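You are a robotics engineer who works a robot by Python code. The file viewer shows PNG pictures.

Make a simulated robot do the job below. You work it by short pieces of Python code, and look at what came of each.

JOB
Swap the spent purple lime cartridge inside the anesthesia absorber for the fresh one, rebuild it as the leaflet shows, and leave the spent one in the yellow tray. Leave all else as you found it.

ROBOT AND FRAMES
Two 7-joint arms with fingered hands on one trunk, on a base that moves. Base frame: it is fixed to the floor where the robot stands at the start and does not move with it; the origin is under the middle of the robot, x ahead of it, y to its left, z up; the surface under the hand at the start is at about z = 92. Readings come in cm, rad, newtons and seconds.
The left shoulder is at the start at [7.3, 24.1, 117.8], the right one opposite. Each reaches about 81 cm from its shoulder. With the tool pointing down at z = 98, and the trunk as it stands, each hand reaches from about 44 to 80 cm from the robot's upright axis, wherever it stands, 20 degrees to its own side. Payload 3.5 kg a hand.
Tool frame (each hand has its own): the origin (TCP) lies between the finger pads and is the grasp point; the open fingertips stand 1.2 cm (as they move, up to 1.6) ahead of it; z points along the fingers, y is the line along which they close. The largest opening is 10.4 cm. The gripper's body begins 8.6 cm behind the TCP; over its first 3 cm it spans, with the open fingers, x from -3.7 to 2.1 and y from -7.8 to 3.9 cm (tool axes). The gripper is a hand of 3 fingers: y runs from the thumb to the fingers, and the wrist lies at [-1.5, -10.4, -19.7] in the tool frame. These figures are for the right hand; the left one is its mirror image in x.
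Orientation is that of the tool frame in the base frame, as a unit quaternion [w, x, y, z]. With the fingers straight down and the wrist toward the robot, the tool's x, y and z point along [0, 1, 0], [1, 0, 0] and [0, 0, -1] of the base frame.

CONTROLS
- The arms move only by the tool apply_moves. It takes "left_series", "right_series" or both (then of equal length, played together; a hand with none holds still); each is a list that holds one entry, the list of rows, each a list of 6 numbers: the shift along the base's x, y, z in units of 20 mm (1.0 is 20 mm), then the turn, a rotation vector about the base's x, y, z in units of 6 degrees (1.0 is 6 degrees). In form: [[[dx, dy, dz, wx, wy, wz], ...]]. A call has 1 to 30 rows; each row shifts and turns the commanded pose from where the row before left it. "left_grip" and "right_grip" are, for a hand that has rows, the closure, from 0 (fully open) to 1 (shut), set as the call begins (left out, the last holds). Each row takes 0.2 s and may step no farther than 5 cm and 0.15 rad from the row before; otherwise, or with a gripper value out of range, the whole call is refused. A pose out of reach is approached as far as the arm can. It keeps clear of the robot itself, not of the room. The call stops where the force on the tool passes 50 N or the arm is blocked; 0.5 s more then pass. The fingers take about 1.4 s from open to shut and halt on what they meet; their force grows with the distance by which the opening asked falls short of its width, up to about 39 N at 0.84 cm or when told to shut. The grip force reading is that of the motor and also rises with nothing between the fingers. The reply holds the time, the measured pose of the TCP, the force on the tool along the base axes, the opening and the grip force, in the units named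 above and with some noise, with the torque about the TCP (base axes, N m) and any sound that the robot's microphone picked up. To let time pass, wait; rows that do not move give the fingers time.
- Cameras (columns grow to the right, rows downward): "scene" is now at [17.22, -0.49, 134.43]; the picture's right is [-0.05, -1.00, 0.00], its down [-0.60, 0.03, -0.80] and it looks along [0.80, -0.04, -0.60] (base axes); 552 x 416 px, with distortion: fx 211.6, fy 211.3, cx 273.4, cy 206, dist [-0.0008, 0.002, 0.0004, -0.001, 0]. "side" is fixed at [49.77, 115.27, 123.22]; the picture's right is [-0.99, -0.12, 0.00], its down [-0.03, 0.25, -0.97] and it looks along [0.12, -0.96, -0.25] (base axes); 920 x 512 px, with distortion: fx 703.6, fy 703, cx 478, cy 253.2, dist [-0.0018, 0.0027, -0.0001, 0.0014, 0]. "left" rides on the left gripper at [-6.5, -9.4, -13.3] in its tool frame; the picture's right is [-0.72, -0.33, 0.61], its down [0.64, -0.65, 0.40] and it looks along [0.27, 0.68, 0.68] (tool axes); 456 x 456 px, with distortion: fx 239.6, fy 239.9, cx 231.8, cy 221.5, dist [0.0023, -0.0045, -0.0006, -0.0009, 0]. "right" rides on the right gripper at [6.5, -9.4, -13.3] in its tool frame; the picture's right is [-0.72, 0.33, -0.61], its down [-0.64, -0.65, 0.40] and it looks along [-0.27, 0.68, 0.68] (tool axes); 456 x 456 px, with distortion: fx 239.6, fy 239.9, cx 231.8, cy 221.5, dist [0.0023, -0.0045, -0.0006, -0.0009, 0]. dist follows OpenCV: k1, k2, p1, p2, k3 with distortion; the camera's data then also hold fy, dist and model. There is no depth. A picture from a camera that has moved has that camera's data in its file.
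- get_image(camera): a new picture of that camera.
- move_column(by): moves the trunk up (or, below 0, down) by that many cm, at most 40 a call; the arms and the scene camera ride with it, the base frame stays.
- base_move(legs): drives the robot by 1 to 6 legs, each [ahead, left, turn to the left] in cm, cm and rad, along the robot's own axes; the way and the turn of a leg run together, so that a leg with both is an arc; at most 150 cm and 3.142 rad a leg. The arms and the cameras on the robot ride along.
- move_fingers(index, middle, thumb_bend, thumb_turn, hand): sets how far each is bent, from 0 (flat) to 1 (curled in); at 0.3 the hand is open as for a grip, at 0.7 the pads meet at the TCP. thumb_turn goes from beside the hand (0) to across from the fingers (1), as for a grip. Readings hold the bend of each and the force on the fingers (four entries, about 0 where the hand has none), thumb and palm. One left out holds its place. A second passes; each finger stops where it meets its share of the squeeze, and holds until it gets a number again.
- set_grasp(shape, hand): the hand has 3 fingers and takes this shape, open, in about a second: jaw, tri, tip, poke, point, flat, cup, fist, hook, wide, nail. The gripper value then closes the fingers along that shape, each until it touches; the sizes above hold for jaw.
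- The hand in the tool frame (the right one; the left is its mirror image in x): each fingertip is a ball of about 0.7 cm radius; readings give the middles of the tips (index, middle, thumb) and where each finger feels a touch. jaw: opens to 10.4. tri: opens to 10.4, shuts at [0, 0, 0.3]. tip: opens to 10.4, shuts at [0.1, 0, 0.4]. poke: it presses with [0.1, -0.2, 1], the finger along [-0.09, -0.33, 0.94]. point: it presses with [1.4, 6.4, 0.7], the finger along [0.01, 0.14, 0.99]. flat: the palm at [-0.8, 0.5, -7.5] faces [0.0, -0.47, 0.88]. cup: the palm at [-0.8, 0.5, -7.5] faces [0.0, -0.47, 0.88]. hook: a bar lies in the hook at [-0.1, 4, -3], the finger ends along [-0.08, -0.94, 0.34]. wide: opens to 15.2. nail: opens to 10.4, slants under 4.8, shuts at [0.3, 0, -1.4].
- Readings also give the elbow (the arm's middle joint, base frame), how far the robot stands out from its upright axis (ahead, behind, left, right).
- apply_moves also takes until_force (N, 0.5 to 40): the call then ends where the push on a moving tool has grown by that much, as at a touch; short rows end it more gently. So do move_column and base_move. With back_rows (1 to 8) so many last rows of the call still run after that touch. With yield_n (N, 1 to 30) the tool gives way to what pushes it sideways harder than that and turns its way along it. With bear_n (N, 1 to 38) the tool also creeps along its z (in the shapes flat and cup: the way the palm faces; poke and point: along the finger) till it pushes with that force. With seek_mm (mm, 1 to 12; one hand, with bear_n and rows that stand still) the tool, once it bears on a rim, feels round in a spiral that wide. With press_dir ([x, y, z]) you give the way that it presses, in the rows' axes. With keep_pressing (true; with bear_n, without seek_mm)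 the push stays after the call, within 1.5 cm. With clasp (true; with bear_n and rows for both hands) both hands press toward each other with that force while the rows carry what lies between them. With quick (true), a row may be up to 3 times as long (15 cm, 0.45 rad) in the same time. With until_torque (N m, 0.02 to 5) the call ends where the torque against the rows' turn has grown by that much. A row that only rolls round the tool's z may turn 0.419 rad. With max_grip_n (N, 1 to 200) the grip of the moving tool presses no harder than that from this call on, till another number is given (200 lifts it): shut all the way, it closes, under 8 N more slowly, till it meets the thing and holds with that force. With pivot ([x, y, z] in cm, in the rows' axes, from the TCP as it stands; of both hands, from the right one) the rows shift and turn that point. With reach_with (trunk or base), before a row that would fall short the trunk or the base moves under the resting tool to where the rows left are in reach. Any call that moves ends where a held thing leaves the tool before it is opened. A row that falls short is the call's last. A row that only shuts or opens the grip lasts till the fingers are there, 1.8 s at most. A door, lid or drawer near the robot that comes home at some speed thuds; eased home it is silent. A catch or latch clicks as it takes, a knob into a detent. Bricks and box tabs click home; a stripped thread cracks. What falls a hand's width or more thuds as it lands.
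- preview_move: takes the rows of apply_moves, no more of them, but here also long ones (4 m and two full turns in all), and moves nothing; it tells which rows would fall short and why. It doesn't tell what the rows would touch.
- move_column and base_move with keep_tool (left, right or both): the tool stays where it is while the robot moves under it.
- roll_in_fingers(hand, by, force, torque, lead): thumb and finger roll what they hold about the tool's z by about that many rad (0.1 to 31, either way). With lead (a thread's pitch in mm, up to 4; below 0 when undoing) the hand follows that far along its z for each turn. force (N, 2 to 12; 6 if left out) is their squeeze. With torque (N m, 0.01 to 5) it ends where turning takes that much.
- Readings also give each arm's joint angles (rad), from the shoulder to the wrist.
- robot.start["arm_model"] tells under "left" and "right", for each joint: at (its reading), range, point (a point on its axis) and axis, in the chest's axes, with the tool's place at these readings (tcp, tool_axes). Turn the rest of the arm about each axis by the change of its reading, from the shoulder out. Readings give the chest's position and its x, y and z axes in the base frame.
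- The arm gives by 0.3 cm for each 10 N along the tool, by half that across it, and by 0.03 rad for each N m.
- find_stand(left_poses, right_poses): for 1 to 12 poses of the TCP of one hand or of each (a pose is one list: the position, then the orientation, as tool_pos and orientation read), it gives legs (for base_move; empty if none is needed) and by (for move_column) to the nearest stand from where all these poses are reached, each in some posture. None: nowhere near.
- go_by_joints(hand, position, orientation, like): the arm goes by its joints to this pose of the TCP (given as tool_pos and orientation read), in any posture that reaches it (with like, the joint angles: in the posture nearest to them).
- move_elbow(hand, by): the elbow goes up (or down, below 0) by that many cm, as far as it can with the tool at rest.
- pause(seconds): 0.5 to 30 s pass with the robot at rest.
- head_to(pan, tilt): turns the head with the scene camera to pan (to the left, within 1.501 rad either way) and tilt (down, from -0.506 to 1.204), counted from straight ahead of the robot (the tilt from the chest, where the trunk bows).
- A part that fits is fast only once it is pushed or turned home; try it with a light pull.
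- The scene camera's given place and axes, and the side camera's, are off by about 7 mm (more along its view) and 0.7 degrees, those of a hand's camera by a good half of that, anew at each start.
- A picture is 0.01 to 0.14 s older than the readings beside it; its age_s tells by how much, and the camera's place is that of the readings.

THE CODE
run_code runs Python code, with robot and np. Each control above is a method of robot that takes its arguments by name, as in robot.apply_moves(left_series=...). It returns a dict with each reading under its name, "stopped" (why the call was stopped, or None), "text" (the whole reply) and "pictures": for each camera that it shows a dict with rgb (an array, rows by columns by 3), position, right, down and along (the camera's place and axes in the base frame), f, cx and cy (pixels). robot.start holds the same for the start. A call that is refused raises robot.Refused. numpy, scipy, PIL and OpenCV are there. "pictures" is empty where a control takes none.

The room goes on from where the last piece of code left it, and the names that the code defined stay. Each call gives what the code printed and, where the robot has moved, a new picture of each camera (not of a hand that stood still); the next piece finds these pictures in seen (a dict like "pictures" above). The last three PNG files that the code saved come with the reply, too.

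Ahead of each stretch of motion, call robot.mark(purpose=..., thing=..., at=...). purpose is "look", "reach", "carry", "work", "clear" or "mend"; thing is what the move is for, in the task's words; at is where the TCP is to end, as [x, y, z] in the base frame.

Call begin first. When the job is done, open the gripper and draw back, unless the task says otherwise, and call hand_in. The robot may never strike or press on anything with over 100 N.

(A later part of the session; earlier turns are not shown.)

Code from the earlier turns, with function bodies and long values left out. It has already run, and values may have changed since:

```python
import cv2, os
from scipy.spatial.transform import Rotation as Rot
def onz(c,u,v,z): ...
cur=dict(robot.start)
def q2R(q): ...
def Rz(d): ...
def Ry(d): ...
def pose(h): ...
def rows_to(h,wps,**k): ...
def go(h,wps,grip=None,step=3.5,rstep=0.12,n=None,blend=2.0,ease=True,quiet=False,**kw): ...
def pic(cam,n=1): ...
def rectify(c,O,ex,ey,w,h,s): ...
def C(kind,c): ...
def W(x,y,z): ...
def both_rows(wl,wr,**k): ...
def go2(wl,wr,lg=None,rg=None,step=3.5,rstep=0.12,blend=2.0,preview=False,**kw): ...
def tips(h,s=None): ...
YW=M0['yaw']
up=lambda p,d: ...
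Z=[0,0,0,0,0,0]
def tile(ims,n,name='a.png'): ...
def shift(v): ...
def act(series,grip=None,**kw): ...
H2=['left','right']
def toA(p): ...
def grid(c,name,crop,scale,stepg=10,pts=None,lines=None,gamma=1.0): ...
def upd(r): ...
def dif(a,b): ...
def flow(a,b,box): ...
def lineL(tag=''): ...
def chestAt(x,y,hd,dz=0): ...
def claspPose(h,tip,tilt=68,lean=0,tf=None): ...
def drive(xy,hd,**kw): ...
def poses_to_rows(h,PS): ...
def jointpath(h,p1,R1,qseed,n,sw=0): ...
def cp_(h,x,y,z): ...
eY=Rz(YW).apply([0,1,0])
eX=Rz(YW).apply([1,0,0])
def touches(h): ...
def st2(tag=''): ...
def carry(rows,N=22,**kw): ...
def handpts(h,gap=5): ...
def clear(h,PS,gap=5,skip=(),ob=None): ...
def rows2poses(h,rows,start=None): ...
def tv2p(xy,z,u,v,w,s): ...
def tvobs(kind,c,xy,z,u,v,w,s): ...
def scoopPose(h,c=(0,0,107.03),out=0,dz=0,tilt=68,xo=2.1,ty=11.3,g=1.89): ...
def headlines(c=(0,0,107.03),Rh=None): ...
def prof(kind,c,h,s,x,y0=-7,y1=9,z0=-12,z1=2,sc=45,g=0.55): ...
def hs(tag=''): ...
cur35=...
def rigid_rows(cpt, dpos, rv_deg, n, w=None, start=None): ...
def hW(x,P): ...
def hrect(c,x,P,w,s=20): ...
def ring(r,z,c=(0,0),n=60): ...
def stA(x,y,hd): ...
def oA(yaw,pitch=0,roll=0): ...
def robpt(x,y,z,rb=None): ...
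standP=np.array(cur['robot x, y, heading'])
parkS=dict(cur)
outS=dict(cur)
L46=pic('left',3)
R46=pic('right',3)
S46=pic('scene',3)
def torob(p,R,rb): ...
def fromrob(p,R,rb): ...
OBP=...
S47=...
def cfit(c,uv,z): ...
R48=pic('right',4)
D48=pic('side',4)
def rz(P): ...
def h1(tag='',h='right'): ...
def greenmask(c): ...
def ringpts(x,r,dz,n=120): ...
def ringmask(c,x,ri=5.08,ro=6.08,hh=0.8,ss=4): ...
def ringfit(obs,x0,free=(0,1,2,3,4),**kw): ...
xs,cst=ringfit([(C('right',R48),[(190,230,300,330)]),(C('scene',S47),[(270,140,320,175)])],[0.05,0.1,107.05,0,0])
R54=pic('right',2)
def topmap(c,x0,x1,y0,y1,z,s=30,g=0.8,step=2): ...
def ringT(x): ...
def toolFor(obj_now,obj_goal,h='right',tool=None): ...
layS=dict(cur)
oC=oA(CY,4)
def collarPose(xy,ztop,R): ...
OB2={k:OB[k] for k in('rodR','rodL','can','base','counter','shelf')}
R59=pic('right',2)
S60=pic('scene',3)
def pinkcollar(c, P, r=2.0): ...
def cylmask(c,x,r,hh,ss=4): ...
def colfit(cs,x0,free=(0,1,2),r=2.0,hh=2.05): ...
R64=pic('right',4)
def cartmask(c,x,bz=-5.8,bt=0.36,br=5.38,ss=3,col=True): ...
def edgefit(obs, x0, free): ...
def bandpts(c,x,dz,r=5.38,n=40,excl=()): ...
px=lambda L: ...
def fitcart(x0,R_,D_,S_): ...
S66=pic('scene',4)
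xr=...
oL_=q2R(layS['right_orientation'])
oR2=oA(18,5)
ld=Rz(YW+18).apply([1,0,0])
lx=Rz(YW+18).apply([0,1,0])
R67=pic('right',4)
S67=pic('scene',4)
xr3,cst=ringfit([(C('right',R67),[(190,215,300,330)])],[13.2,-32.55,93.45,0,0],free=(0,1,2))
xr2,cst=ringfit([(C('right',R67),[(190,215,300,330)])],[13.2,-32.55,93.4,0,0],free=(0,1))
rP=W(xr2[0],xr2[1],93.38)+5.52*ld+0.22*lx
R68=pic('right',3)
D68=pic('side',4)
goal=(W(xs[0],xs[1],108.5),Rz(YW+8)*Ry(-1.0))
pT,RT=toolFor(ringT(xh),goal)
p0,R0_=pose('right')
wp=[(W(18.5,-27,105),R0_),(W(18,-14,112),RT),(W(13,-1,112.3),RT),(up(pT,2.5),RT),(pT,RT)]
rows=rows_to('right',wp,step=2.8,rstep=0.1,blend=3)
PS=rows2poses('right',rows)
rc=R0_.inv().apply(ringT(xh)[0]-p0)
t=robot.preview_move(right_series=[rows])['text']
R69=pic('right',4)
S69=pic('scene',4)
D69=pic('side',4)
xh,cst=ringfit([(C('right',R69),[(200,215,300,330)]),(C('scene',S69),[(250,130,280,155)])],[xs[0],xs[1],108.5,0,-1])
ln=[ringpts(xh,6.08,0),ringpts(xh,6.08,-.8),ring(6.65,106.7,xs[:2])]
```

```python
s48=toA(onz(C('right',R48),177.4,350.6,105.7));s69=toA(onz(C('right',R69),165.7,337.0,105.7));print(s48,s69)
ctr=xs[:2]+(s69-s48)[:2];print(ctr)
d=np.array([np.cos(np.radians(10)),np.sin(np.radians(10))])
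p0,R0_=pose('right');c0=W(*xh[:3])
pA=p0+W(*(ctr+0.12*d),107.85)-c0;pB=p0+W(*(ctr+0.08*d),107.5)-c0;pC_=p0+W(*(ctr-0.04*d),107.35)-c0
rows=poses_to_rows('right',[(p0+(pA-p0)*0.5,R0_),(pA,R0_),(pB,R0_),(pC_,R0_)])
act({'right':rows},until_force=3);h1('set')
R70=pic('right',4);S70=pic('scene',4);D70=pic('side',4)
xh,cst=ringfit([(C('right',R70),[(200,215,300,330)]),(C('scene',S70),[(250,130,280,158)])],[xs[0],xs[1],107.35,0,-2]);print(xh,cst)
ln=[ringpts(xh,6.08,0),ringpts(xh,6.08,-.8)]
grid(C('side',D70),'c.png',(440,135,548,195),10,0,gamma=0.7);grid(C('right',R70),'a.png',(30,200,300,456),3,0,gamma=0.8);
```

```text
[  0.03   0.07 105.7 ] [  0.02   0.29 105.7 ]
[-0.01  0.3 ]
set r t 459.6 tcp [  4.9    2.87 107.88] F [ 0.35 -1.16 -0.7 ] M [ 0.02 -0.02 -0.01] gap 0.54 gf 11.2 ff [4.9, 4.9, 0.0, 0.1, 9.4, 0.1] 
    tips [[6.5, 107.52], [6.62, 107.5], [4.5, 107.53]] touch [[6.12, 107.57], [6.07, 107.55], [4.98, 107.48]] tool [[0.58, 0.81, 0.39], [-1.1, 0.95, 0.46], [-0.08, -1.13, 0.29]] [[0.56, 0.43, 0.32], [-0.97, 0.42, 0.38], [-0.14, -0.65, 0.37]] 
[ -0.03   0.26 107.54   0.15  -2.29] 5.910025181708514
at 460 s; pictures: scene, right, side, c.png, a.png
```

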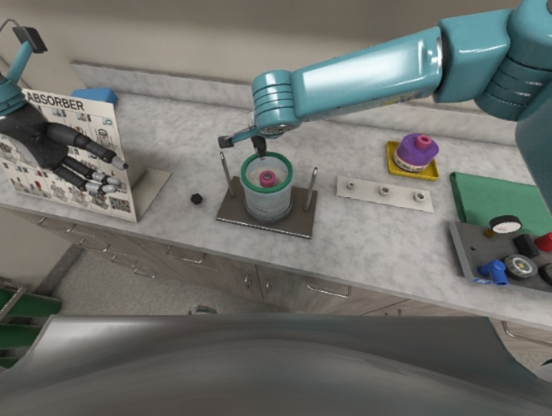

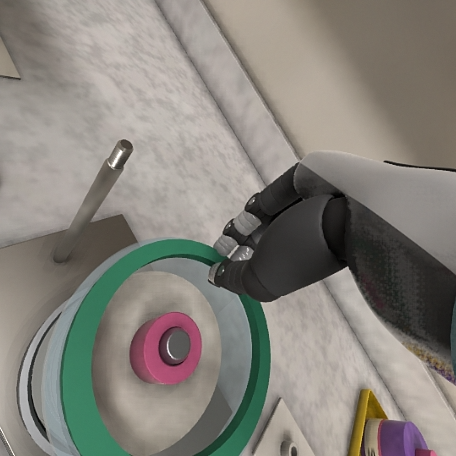

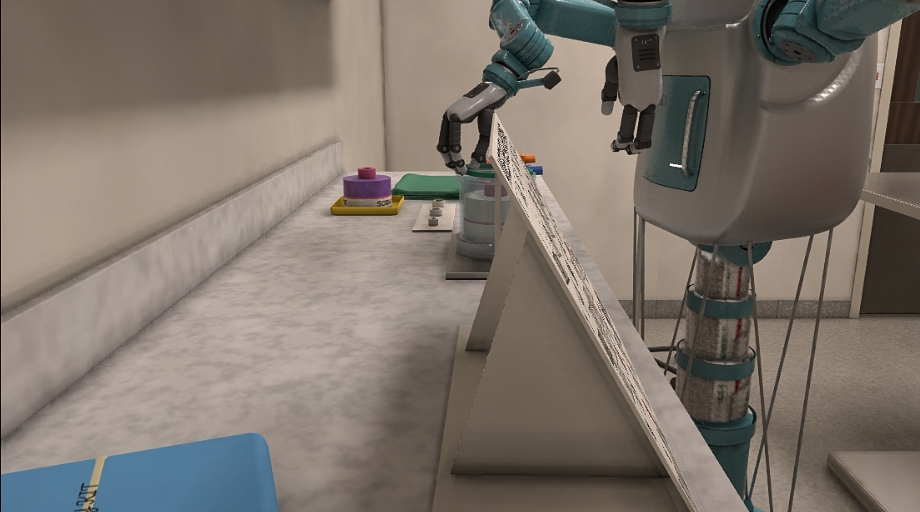

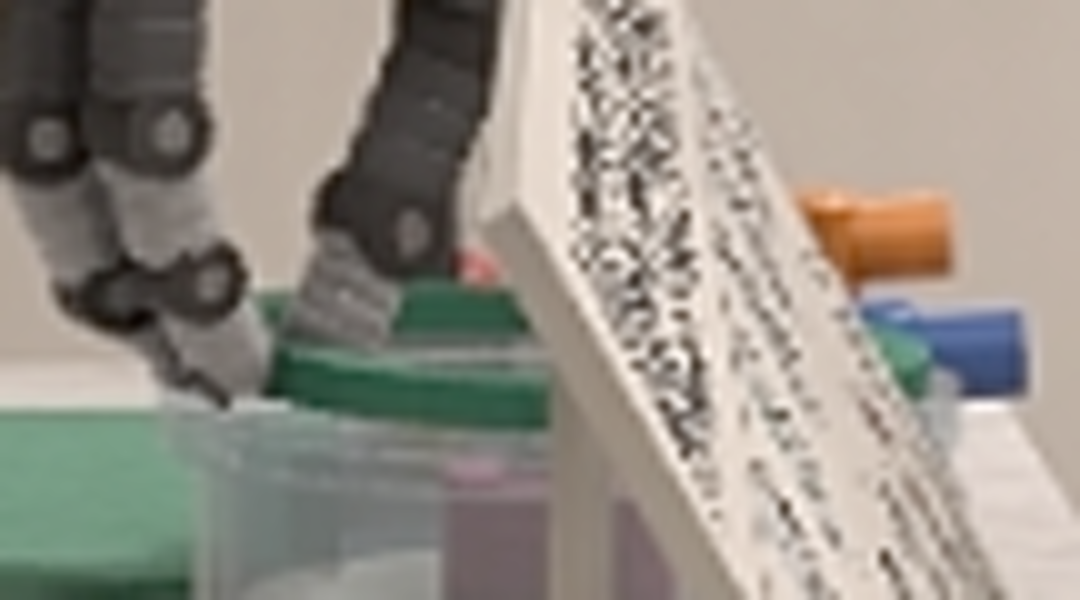

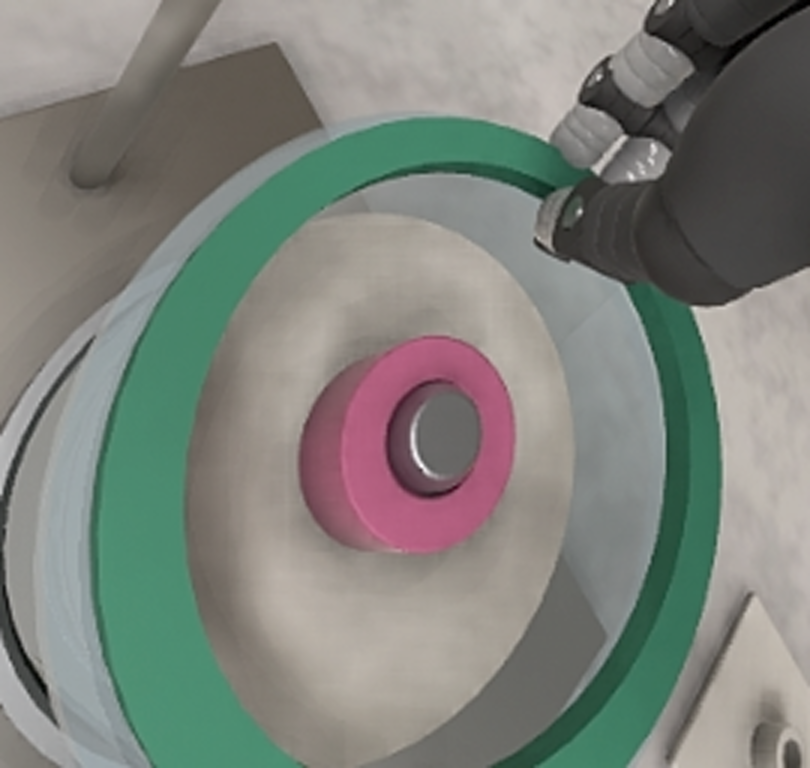

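```python
def planeshift(cA,cB,P,w=3,s=25):
    # apparent shift (abs x,y) of a horizontal patch around P in picture B against picture A
    f=lambda c:cv2.GaussianBlur(cv2.cvtColor(rectify(c,W(P[0]+w/2,P[1]+w/2,P[2]),-eY,-eX,w,w,s),cv2.COLOR_RGB2GRAY).astype(np.float32),(0,0),1.5)
    M=np.eye(2,3,dtype=np.float32);cc,M=cv2.findTransformECC(f(cA),f(cB),M,cv2.MOTION_TRANSLATION,(3,100,1e-5));return np.array([-M[1,2],-M[0,2]])/s,round(cc,2)
cA=C('right',R48);cB=C('right',R70)
for P in[(7.87,13.41,93.2),(0,10.7,93.2),(0,10.7,110.8),(0,0,105.7)]:
    try: print(P,planeshift(cA,cB,P,w=2.2 if P[2]>100 else 4))
    except Exception as e: print(P,'fail')
print('side',[ringfit([(C('side',Dx),[(440,130,480,200),(487,130,527,200)])],x0_,free=(0,2))[0] for Dx,x0_ in[(D70,xh)]])
```

```text
(7.87, 13.41, 93.2) (array([ 0.08, -0.12], dtype=float32), 0.99)
(0, 10.7, 93.2) (array([ 0.07, -0.1 ], dtype=float32), 1.0)
(0, 10.7, 110.8) (array([ 0.11, -0.07], dtype=float32), 0.97)
(0, 0, 105.7) (array([0.06, 0.08], dtype=float32), 0.98)
side [array([  0.2 ,   0.26, 107.47,   0.15,  -2.29])]
at 460 s; pictures: none, as the robot has not moved
```

```python
ims=[]
for R_ in(R54,R69,R70):
    c=C('right',R_);sh=np.mean([planeshift(cA,c,P,w=4)[0] for P in[(7.87,13.41,93.2),(0,10.7,93.2)]],0);print(sh)
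    im=rectify(c,W(8+sh[0],8+sh[1],106.62),-eY,-eX,16,16,32).astype(float);im=np.clip((im-70)*2.2,0,255).astype(np.uint8).copy()
    for r in(6.08,6.65): cv2.circle(im,(int((8-xs[1])*32*16),int((8-xs[0])*32*16)),int(r*32*16),(255,0,0),1,cv2.LINE_AA,4)
    ims.append(im)
for S_ in(S60,S67,S70):
    c=C('scene',S_);sh=np.mean([planeshift(C('scene',S47),c,P,w=5)[0] for P in[(-7.87,13.41,93.2),(-7.87,-13.41,93.2)]],0);print(sh)
    im=rectify(c,W(8+sh[0],8+sh[1],106.62),-eY,-eX,16,16,32).astype(float);im=np.clip((im-70)*2.2,0,255).astype(np.uint8).copy()
    for r in(6.08,6.65): cv2.circle(im,(int((8-xs[1])*32*16),int((8-xs[0])*32*16)),int(r*32*16),(255,0,0),1,cv2.LINE_AA,4)
    ims.append(im)
tile(ims,3,'a.png')
```

```text
[ 0.03 -0.15]
[-0.01 -0.03]
[ 0.08 -0.11]
[0.02 0.04]
[-0.03  0.01]
[-0.01  0.03]
at 460 s; pictures: a.png
```

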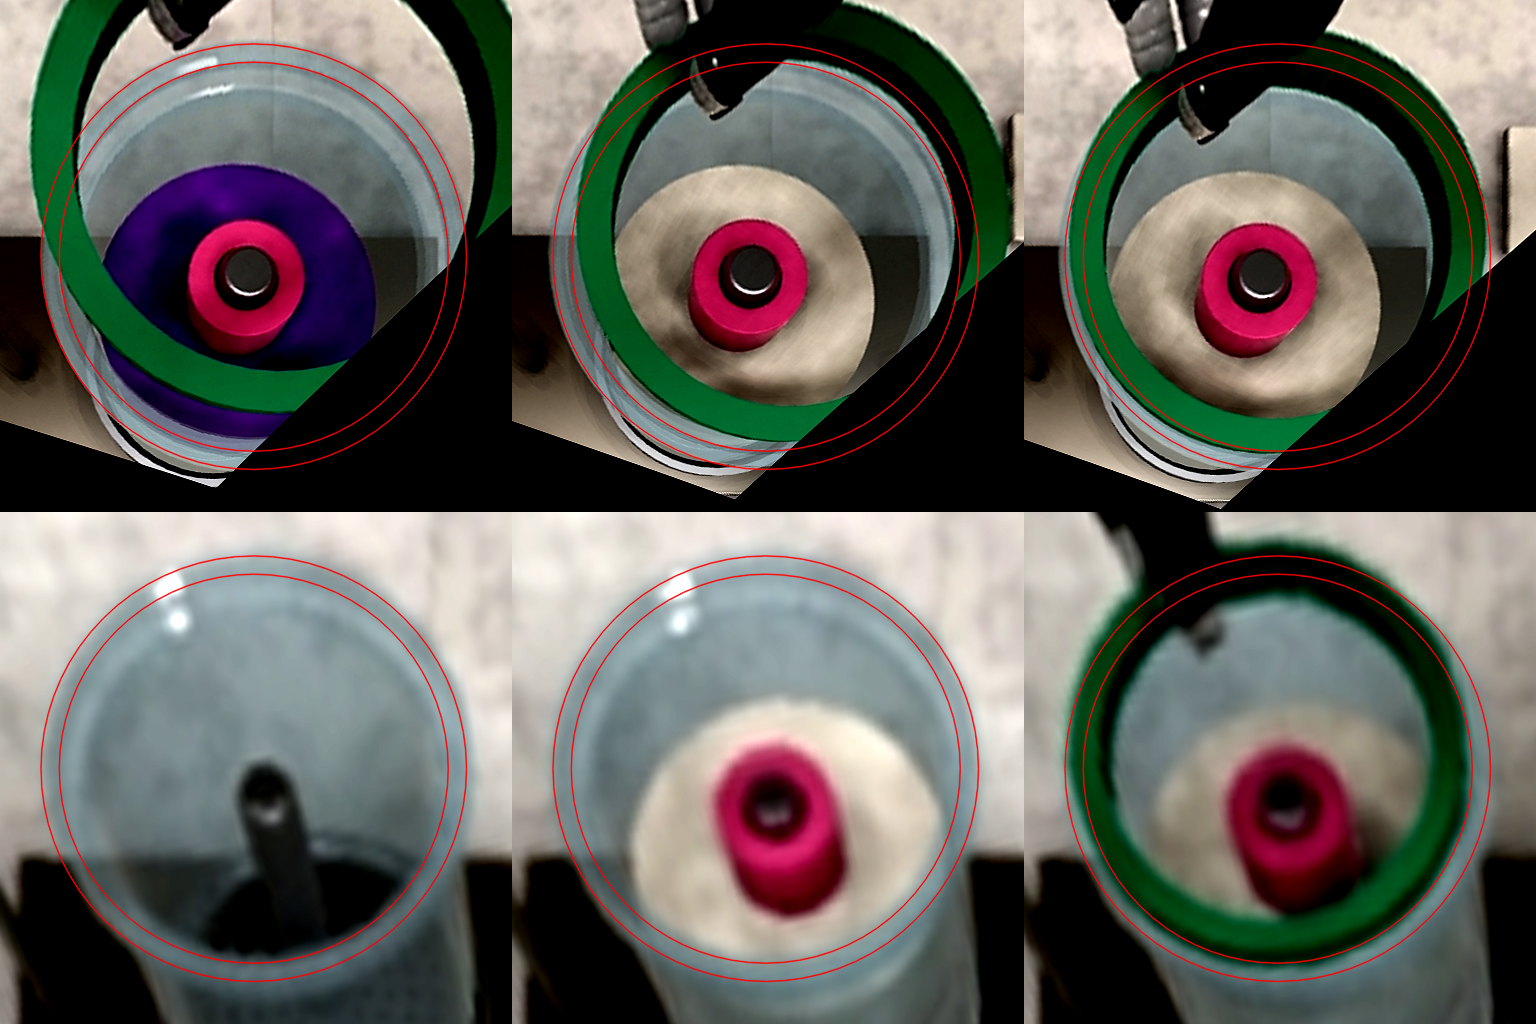

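```python
act({'right':[shift(-0.19*eY+0.03*eX+[0,0,-0.03]),shift([0,0,-0.2])]});h1('shift')
R71=pic('right',3);S71=pic('scene',3)
xh,cst=ringfit([(C('right',R71),[(200,215,300,330)]),(C('scene',S71),[(250,130,280,158)])],[xs[0],xs[1],107.35,0,-2]);print(xh,cst,planeshift(cA,C('right',R71),(0,10.7,93.2),w=4))
if xh[2]<107.5:
    robot.mark(purpose='clear',thing='green top gasket',at=up(pose('right')[0],6).tolist())
    act({'right':[Z]},0.76);h1('open')
R72=pic('right',4);S72=pic('scene',4);D72=pic('side',4)
xh,cst=ringfit([(C('right',R72),[(190,215,300,330)]),(C('scene',S72),[(250,130,280,165)])],[xs[0],xs[1],107.1,0,0]);print(xh,cst)
a=grid(C('side',D72),'t.png',(440,145,548,195),10,0,gamma=0.7);b=grid(C('side',D48),'t.png',(440,145,548,195),10,0,gamma=0.7);tile([a,b],1,'a.png')
```

```text
shift r t 460.5 tcp [  4.9    2.73 107.59] F [-0.82 -0.09  2.3 ] M [ 0.05 -0.03  0.  ] gap 0.55 gf 11.1 ff [7.2, 4.7, 0.1, 0.0, 9.9, 0.0] 
    tips [[6.42, 107.23], [6.57, 107.21], [4.43, 107.24]] touch [[6.17, 106.96], [6.04, 107.25], [5.06, 107.31]] tool [[0.58, 0.81, 0.39], [-1.1, 0.95, 0.46], [-0.08, -1.13, 0.29]] [[0.69, 0.53, 0.64], [-0.99, 0.43, 0.39], [-0.09, -0.5, 0.25]] 
[  0.04   0.16 107.31  -0.04  -2.64] 5.72978934743654 (array([ 0.09, -0.14], dtype=float32), 0.93)
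open r t 461.8 tcp [  4.92   2.85 107.66] F [0.08 0.13 1.08] M [0.03 0.02 0.02] gap 2.52 gf 0.1 ff [0.0, 0.0, 0.1, 0.1, 0.0, 0.1] 
    tips [[7.6, 107.39], [7.66, 107.43], [3.58, 107.22]] touch [None, None, None] tool [[0.65, 1.91, 0.36], [-1.09, 2.0, 0.36], [-0.01, -2.06, 0.33]] [None, None, None] 
[ -0.03   0.06 107.06   0.37   0.06] 7.6501781823492285
at 462 s; pictures: scene, right, side, a.png
```

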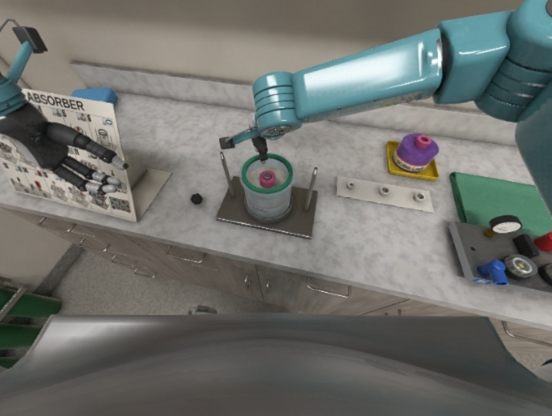

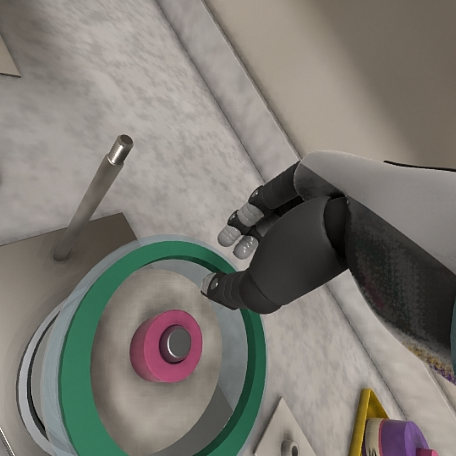

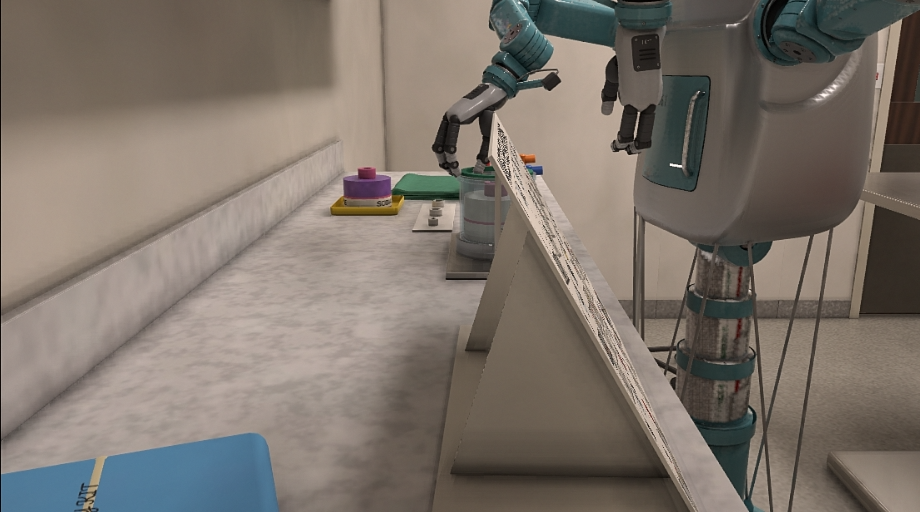

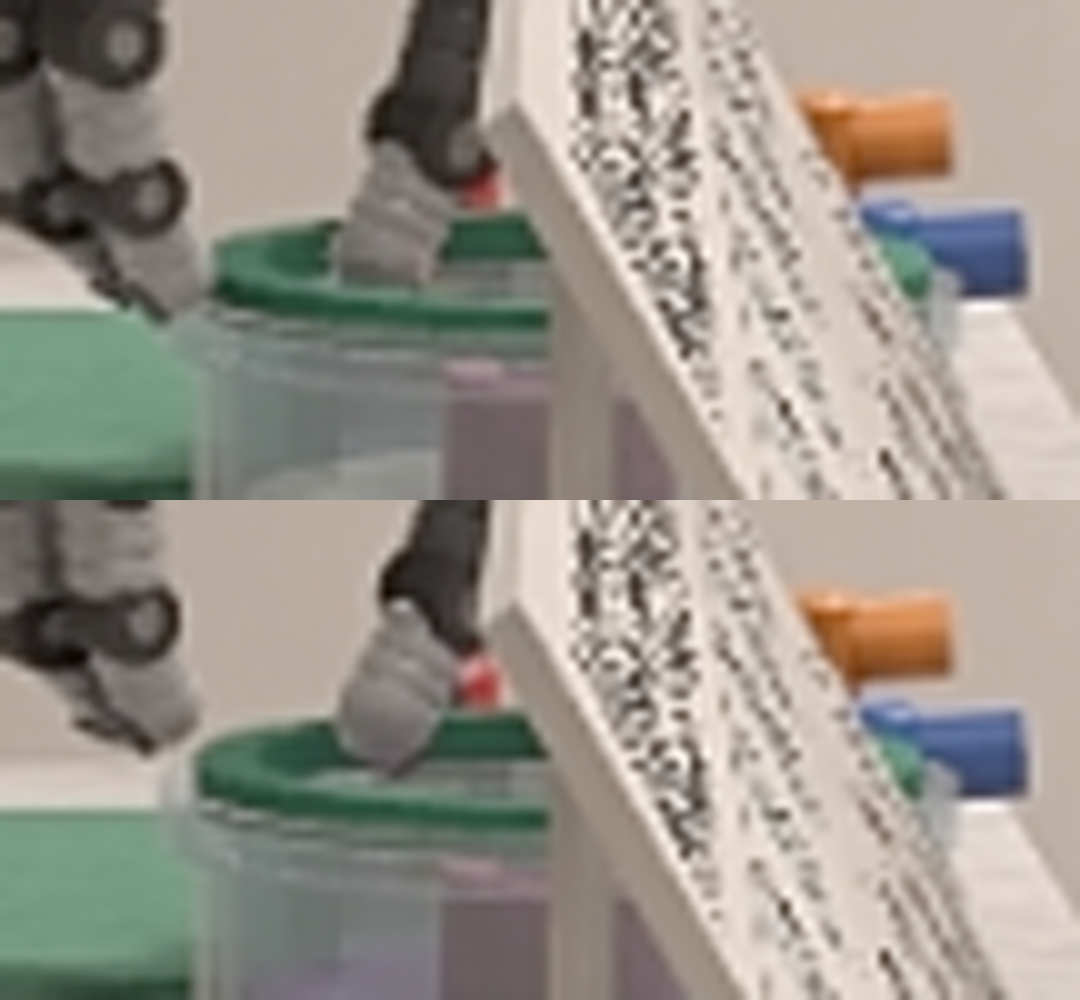

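```python
p0,R0_=pose('right')
go('right',[(up(p0,8.5),R0_)],step=3,grip=0.61,quiet=True);h1('up')
oP_={h:(np.array(outS[h+'_tool_pos']),q2R(outS[h+'_orientation'])) for h in H2}
robot.mark(purpose='reach',thing='absorber head',at=list(parkS['right_tool_pos']))
drive(standP[:2],np.degrees(standP[2]))
S73=pic('scene',4);R73=pic('right',3);L73=pic('left',3)
print(planeshift(C('scene',S46),C('scene',S73),(-3.7+4.6,-62.25-5.9,100.0),w=5),planeshift(C('scene',S46),C('scene',S73),(-3.7-5.6,-62.25+10.3,100.6),w=5))
pl,Rl=oP_['left'];pr,Rr=oP_['right'];Rn=pose('right')[1]
wl=[(up(pl,8)+1.0*eY,Rl),(up(pl,1.2)+0.3*eY,Rl)]
wr=[(up(pr,15)-1.5*eY,Rot.from_rotvec((Rn*Rr.inv()).as_rotvec()*0.25)*Rr),(up(pr,8)-1.5*eY,Rr),(up(pr,1.2)-0.3*eY,Rr)]
a,b=both_rows(wl,wr,step=4,rstep=0.14)
print(len(a),clear('left',rows2poses('left',a),4.3,ob=OBP),clear('right',rows2poses('right',b),4.3,ob=OBP))
t=robot.preview_move(left_series=[a],right_series=[b])['text'];print(t)
```

```text
up r t 463.1 tcp [  5.1    2.74 116.39] F [-0.24 -0.27  0.6 ] M [ 0.01 -0.02  0.  ] gap 3.98 gf 0.1 ff [0.0, 0.1, 0.0, 0.0, 0.0, 0.0] 
    tips [[8.46, 116.15], [8.49, 116.24], [2.94, 115.94]] touch [None, None, None] tool [[0.6, 2.68, 0.37], [-1.11, 2.69, 0.32], [-0.03, -2.81, 0.3]] [None, None, None] 
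base [16.6, -84.33, 0.159] None [56.6, 24.0, 59.3, 33.5]
(array([-0.02, -0.02], dtype=float32), 0.96) (array([0.13, 0.19], dtype=float32), 0.7)
18 {'head': (1.0, 17, 12), 'elbL': (4.5, 10, 12), 'gauge': (1.8, 17, 24), 'domes': (4.6, 17, 24), 'towel': (4.1, 17, 24), 'counter': (1.3, 17, 0)} {'head': (1.3, 17, 0), 'elbR': (2.1, 17, 24), 'cap': (5.0, 17, 24), 'domes': (4.0, 17, 24), 'towel': (2.3, 17, 8), 'counter': (1.3, 17, 0)}
every row is in reach
left fingertips at the last pose, as now bent (base frame): [[66.5, -48.4, 94.3], [64.8, -48.5, 94.4], [66.8, -52.0, 98.7]]
right fingertips at the last pose, as now bent (base frame): [[66.5, -78.3, 94.5], [64.8, -78.5, 94.7], [65.9, -75.1, 99.0]]
at 467 s; pictures: scene, right, left, side
```

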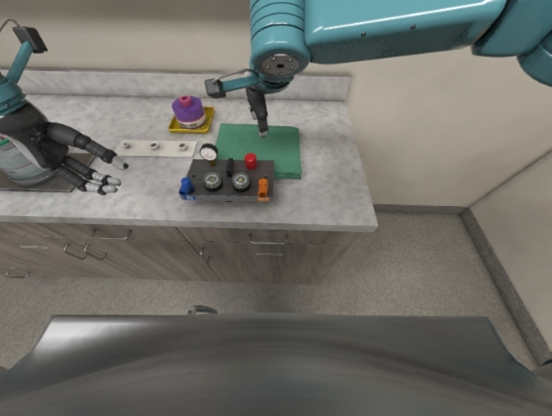

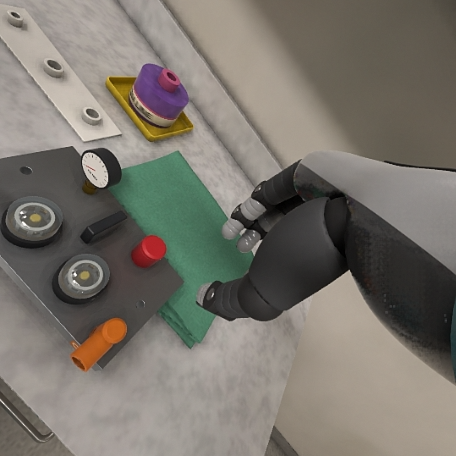

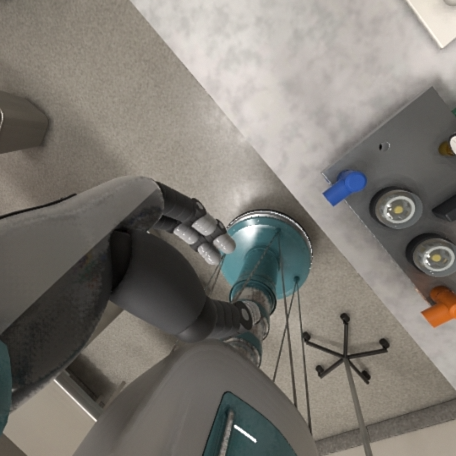

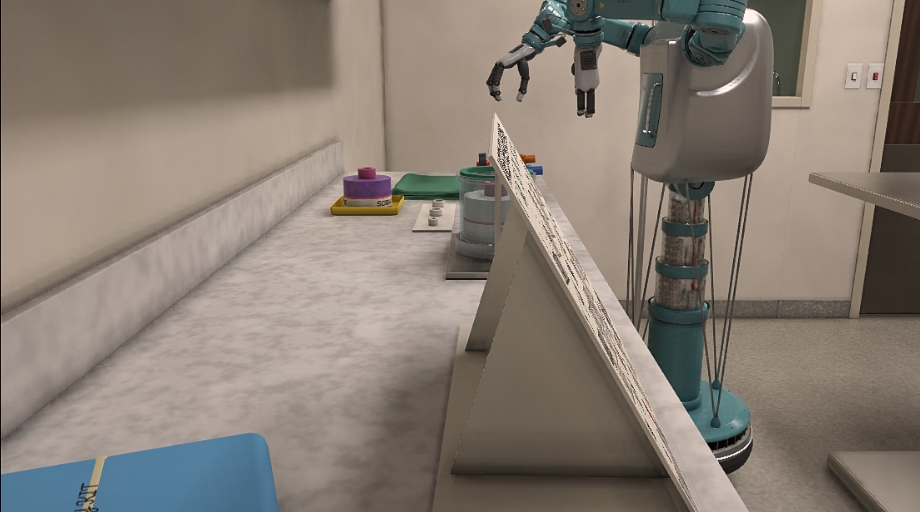

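```python
r=go2(wl,wr,step=4,rstep=0.14)
pl,Rl=oP_['left'];pr,Rr=oP_['right']
r=go2([(up(pl,0.05),Rl)],[(up(pr,0.0),Rr)],step=0.6,until_force=4);hs('beside')
L74=pic('left',3);R74=pic('right',3)
for h,A,B,P in[('left',L46,L74,(3.7,-49.3,96.3)),('right',R46,R74,(3.7,-75.15,96.4))]:
    print(h,planeshift(C(h,A),C(h,B),P,w=3),toA(outS[h+'_tool_pos']),toA(cur[h+'_tool_pos']))
```

```text
left pos [66.34, -49.95, 96.77] z [ 0.03 -0.76 -0.65] y [-0.17  0.64 -0.75] F [0.2, -0.6, 0.0] M [0.04, 0.0, -0.03] gap 4.36 gf 0.1 ff [0.0, 0.0, 0.0, 0.0, 0.1, 0.0] q [ 1.6   0.62 -1.99  0.98  2.05 -1.24  1.79] elbow [39.85, -40.64, 127.13]
right pos [65.98, -76.97, 96.78] z [-0.17  0.78 -0.6 ] y [ 0.   -0.61 -0.79] F [0.4, 0.7, 0.3] M [-0.03, -0.02, 0.02] gap 3.99 gf 0.0 ff [0.0, 0.1, 0.0, 0.0, 0.0, 0.1] q [ 1.45  0.32 -1.7   1.28  1.7  -1.16  2.51] elbow [53.77, -109.62, 123.52]
t 471.0 stopped None []
left pos [66.4, -50.23, 95.69] z [ 0.03 -0.76 -0.65] y [-0.17  0.64 -0.75] F [0.5, -0.3, -0.1] M [0.05, 0.02, -0.01] gap 4.36 gf 0.0 ff [0.0, 0.1, 0.0, 0.0, 0.0, 0.1] q [ 1.57  0.61 -1.98  0.96  2.05 -1.23  1.77] elbow [40.09, -41.01, 126.73]
right pos [65.85, -76.72, 95.89] z [-0.17  0.79 -0.59] y [ 0.01 -0.6  -0.8 ] F [-0.6, 0.3, 0.8] M [0.01, 0.03, 0.01] gap 3.99 gf 0.0 ff [0.0, 0.0, 0.0, 0.0, 0.0, 0.0] q [ 1.42  0.31 -1.7   1.26  1.69 -1.15  2.49] elbow [54.03, -109.36, 123.17]
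t 472.1 stopped None []
beside l t 472.1 tcp [ -1.32 -49.41  95.69] F [ 0.46 -0.36 -0.1 ] M [ 0.05  0.01 -0.01] gap 4.36 gf 0.0 ff [0.0, 0.1, 0.0, 0.0, 0.0, 0.1] bend [0.54, 0.53, 0.54, 1.0] 
    tips [ -1.01 -47.87  93.26  -2.67 -47.81  93.35  -1.08 -51.49  97.68] touch [None, None, None]
beside r t 472.1 tcp [ -5.3  -75.61  95.89] F [-0.56  0.38  0.8 ] M [0.01 0.03 0.01] gap 3.99 gf 0.0 ff [0.0, 0.0, 0.0, 0.0, 0.0, 0.0] bend [0.54, 0.54, 0.55, 1.0] 
    tips [ -4.93 -77.03  93.28  -6.62 -76.97  93.66  -5.15 -73.69  97.96] touch [None, None, None]
left (array([-0.05,  0.01], dtype=float32), 0.98) [ -1.31 -49.34  95.62] [ -1.32 -49.41  95.69]
right (array([ 0.06, -0.05], dtype=float32), 0.98) [ -5.17 -75.57  95.78] [ -5.3  -75.61  95.89]
at 472 s; pictures: scene, right, left, side
```

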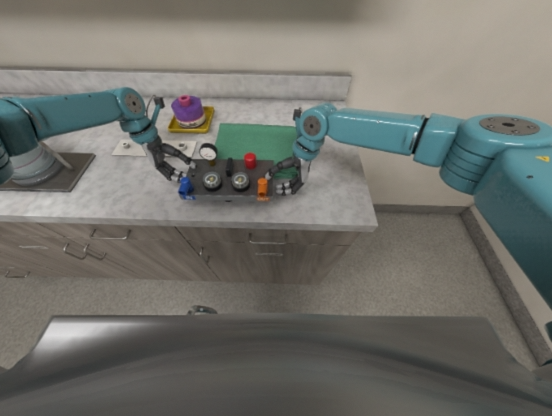

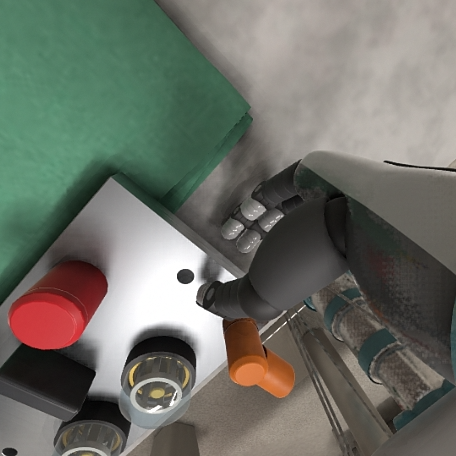

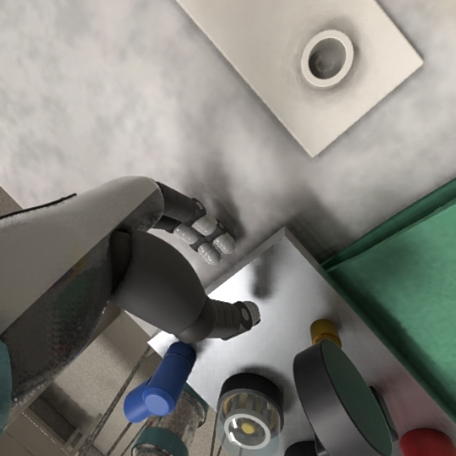

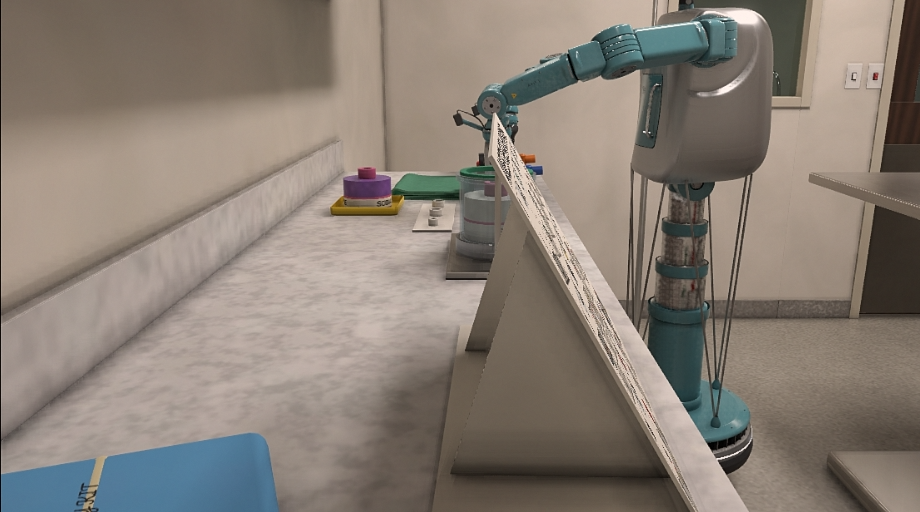

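```python
a=[shift(-0.86*eY+0.03*eX)]*3;b=[shift(0.85*eY+[0,0,-0.15])]+[shift(0.85*eY)]*2
act({'left':a,'right':b},until_force=6);hs('in')
if cur['stopped'] is None:
    rw=[Z,Z,Z,shift([0,0,0.15]),shift([0,0,0.15]),Z,Z,Z]
    act({'left':rw,'right':rw},{'left':0.77,'right':0.80},max_grip_n=20);hs('shut')
L75=pic('left',2);R75=pic('right',2)
```

```text
in l t 473.5 tcp [ -1.24 -51.85  95.67] F [-0.53  0.57 -0.2 ] M [-0.    0.04  0.02] gap 4.39 gf 0.0 ff [0.9, 0.0, 0.0, 0.0, 0.0, 0.0] bend [0.53, 0.53, 0.54, 1.0] 
    tips [ -0.97 -50.21  93.14  -2.58 -50.25  93.34  -0.99 -53.94  97.66] touch [[-0.85, -49.29, 94.01], None, None]
in r t 473.5 tcp [ -5.25 -73.07  95.8 ] F [-0.22  0.63 -0.5 ] M [-0.01 -0.02 -0.02] gap 3.99 gf 0.0 ff [0.1, 0.0, 0.1, 0.1, 0.0, 0.1] bend [0.54, 0.54, 0.55, 1.0] 
    tips [ -4.88 -74.49  93.19  -6.57 -74.43  93.57  -5.1  -71.16  97.87] touch [None, None, None]
shut l t 476.4 tcp [ -1.07 -51.98  95.94] F [ 0.28  2.35 -5.79] M [-0.36 -0.02  0.04] gap 3.05 gf 19.4 ff [14.1, 7.5, 0.0, 0.1, 14.2, 0.0] bend [0.57, 0.57, 0.6, 1.0] 
    tips [ -0.82 -50.61  93.86  -2.38 -50.81  94.02  -0.98 -53.12  97.12] touch [[-0.7, -49.4, 94.37], [-2.38, -50.7, 94.38], [-0.98, -53.08, 96.52]]
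shut r t 476.4 tcp [ -5.02 -73.18  95.99] F [-0.32 -2.53 -5.84] M [ 0.28  0.01 -0.01] gap 2.43 gf 15.3 ff [12.7, 6.3, 0.1, 0.0, 11.1, 0.0] bend [0.61, 0.6, 0.61, 1.0] 
    tips [ -4.59 -74.01  94.12  -6.3  -74.04  94.27  -4.94 -71.92  97.44] touch [[-4.48, -75.46, 94.7], [-6.35, -74.02, 94.75], [-4.92, -71.91, 96.91]]
at 476 s; pictures: scene, right, left, side
```

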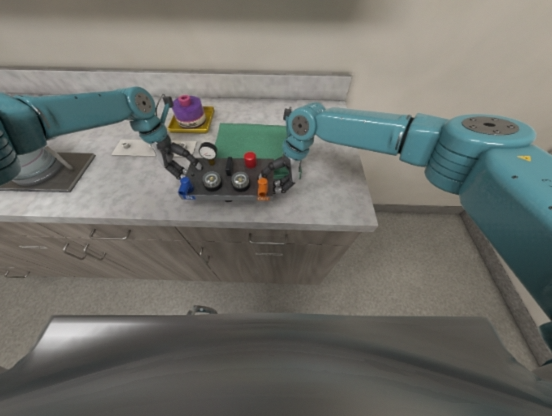

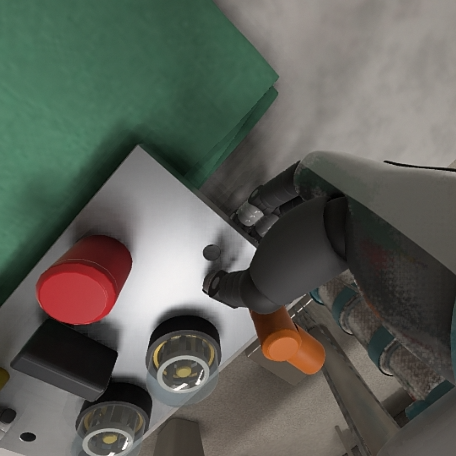

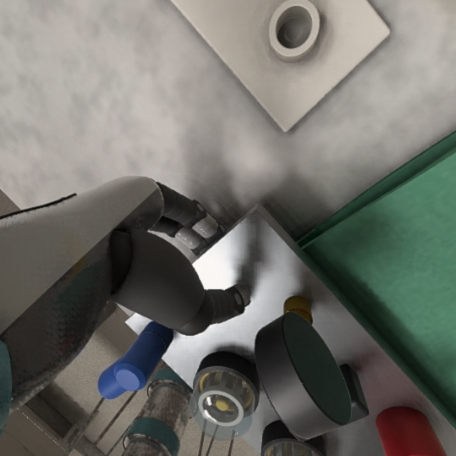

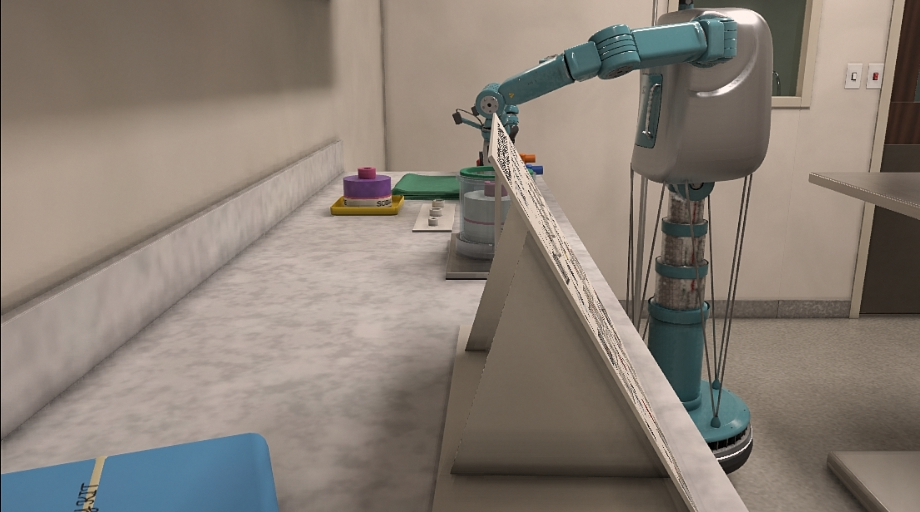

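```python
robot.mark(purpose='carry',thing='absorber head',at=list(cur35['right_tool_pos']))
a=[shift([0,0,0.5]),shift([0,0,0.9]),shift([0,0,1.2])];b=[shift([0,0,0.3]),shift([0,0,0.75]),shift([0,0,1.2])]
act({'left':a,'right':b});hs('lift')
tl=cur.get('left_touch') or [None]*3;tr=cur.get('right_touch') or [None]*3
if cur['stopped'] is None and all(tl[:2]) and all(tr[:2]):
    w=np.array([0.5,1,1,1,1,1,1,0.8,0.4]);w=w/w.sum();rw=[shift([0,0,17.2*x]) for x in w]
    act({'left':rw,'right':rw});hs('up')
L76=pic('left',2);R76=pic('right',2);D76=pic('side',3)
grid(C('side',D76),'c.png',(455,60,565,130),9,10,gamma=0.7);
```

```text
lift l t 477.5 tcp [ -1.17 -52.03  98.38] F [ 0.74  4.14 -6.4 ] M [-0.35 -0.05  0.04] gap 3.0 gf 19.6 ff [14.4, 7.9, 0.0, 0.0, 13.6, 0.1] bend [0.57, 0.57, 0.6, 1.0] 
    tips [ -0.92 -50.67  96.3   -2.48 -50.87  96.46  -1.08 -53.04  99.49] touch [[-0.8, -49.54, 96.69], [-2.43, -50.74, 96.87], [-1.11, -53.02, 98.97]]
lift r t 477.5 tcp [ -5.11 -73.19  98.33] F [-0.73 -4.04 -5.8 ] M [ 0.45 -0.02 -0.04] gap 2.44 gf 16.0 ff [14.5, 7.2, 0.0, 0.0, 14.4, 0.1] bend [0.6, 0.6, 0.6, 1.0] 
    tips [ -4.68 -74.01  96.45  -6.45 -74.09  96.61  -5.04 -71.93  99.78] touch [[-4.45, -75.48, 96.99], [-6.42, -73.98, 97.12], [-4.98, -71.9, 99.24]]
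up l t 479.7 tcp [ -1.28 -51.79 115.87] F [-0.13  1.33 -6.7 ] M [-0.49 -0.01  0.03] gap 2.92 gf 20.0 ff [14.2, 8.6, 0.0, 0.1, 15.3, 0.0] bend [0.57, 0.57, 0.61, 1.0] 
    tips [ -0.86 -50.53 113.76  -2.46 -50.57 113.89  -1.16 -52.98 116.95] touch [[-0.91, -49.31, 114.18], [-2.61, -50.57, 114.45], [-1.09, -52.99, 116.45]]
up r t 479.7 tcp [ -5.26 -73.06 115.61] F [ 0.03 -2.12 -6.4 ] M [ 0.44 -0.01 -0.03] gap 2.43 gf 15.4 ff [14.8, 7.0, 0.0, 0.0, 14.4, 0.0] bend [0.6, 0.6, 0.6, 1.0] 
    tips [ -4.82 -73.88 113.73  -6.59 -73.96 113.89  -5.18 -71.8  117.07] touch [[-4.64, -75.32, 114.15], [-6.62, -73.89, 114.43], [-5.21, -71.81, 116.5]]
at 480 s; pictures: scene, right, left, side, c.png
```

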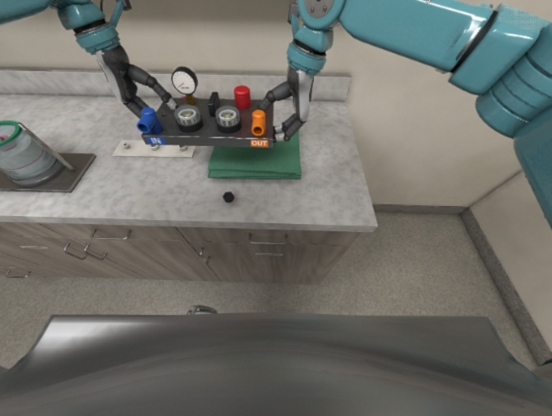

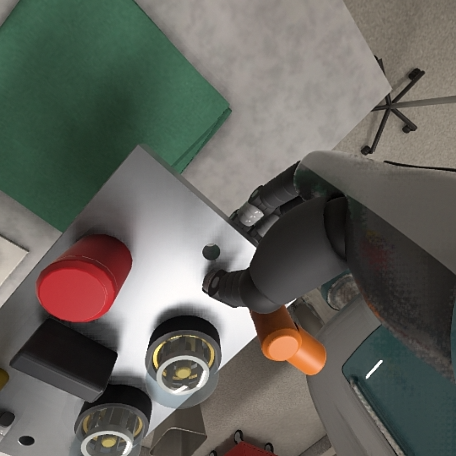

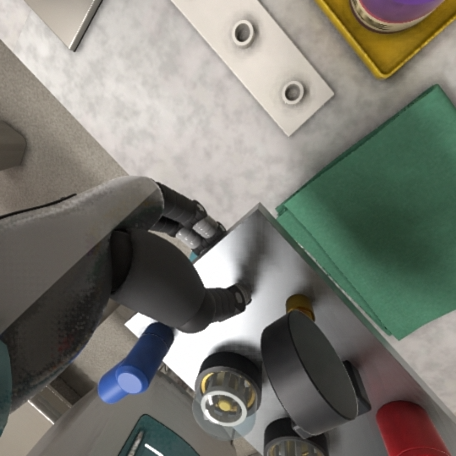

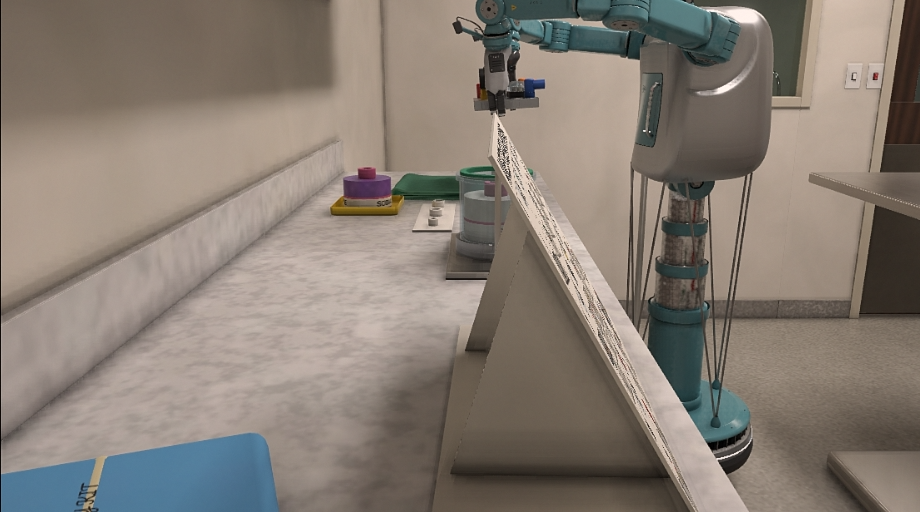

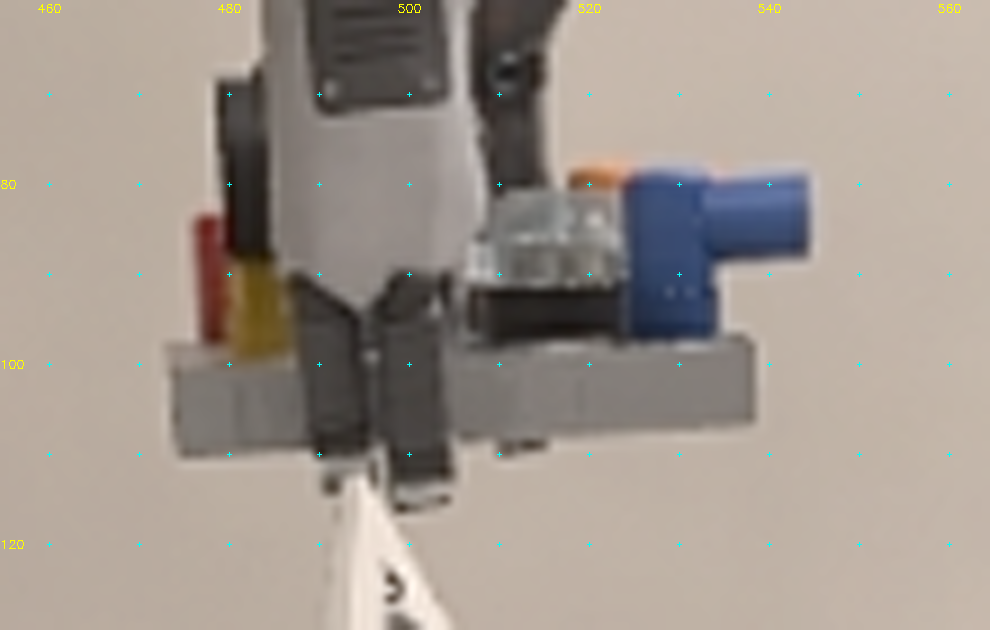

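```python
rb=np.array(cur['robot x, y, heading'])
drive(rb[:2]+(3.7*eX+62.35*eY)[:2],np.degrees(rb[2]));hs('drove')
L77=pic('left',4);R77=pic('right',4);D77=pic('side',5);S77=pic('scene',5);cur77=dict(cur)
grid(C('side',D77),'c.png',(430,70,580,200),7,10,gamma=0.6);
```

```text
base [11.86, -22.18, 0.147] None [65.3, 24.0, 47.2, 36.3]
drove l t 483.6 tcp [  2.94  10.16 115.66] F [-0.21  2.25 -6.2 ] M [-0.47 -0.06  0.09] gap 2.94 gf 20.2 ff [13.5, 10.0, 0.1, 0.0, 15.9, 0.0] bend [0.57, 0.57, 0.61, 1.0] 
    tips [  3.36  11.41 113.55   1.76  11.38 113.68   3.11   9.02 116.67] touch [[3.45, 12.59, 114.07], [1.63, 11.36, 114.16], [3.1, 9.05, 116.22]]
drove r t 483.6 tcp [ -1.2  -11.13 115.52] F [-0.27 -1.28 -6.6 ] M [ 0.44 -0.04 -0.04] gap 2.43 gf 15.6 ff [14.1, 7.3, 0.0, 0.0, 13.7, 0.0] bend [0.6, 0.6, 0.6, 1.0] 
    tips [ -0.77 -11.94 113.64  -2.45 -12.06 113.77  -1.1   -9.87 116.98] touch [[-0.61, -13.33, 114.11], [-2.44, -12.03, 114.27], [-1.1, -9.86, 116.46]]
at 484 s; pictures: scene, right, left, side, c.png
```

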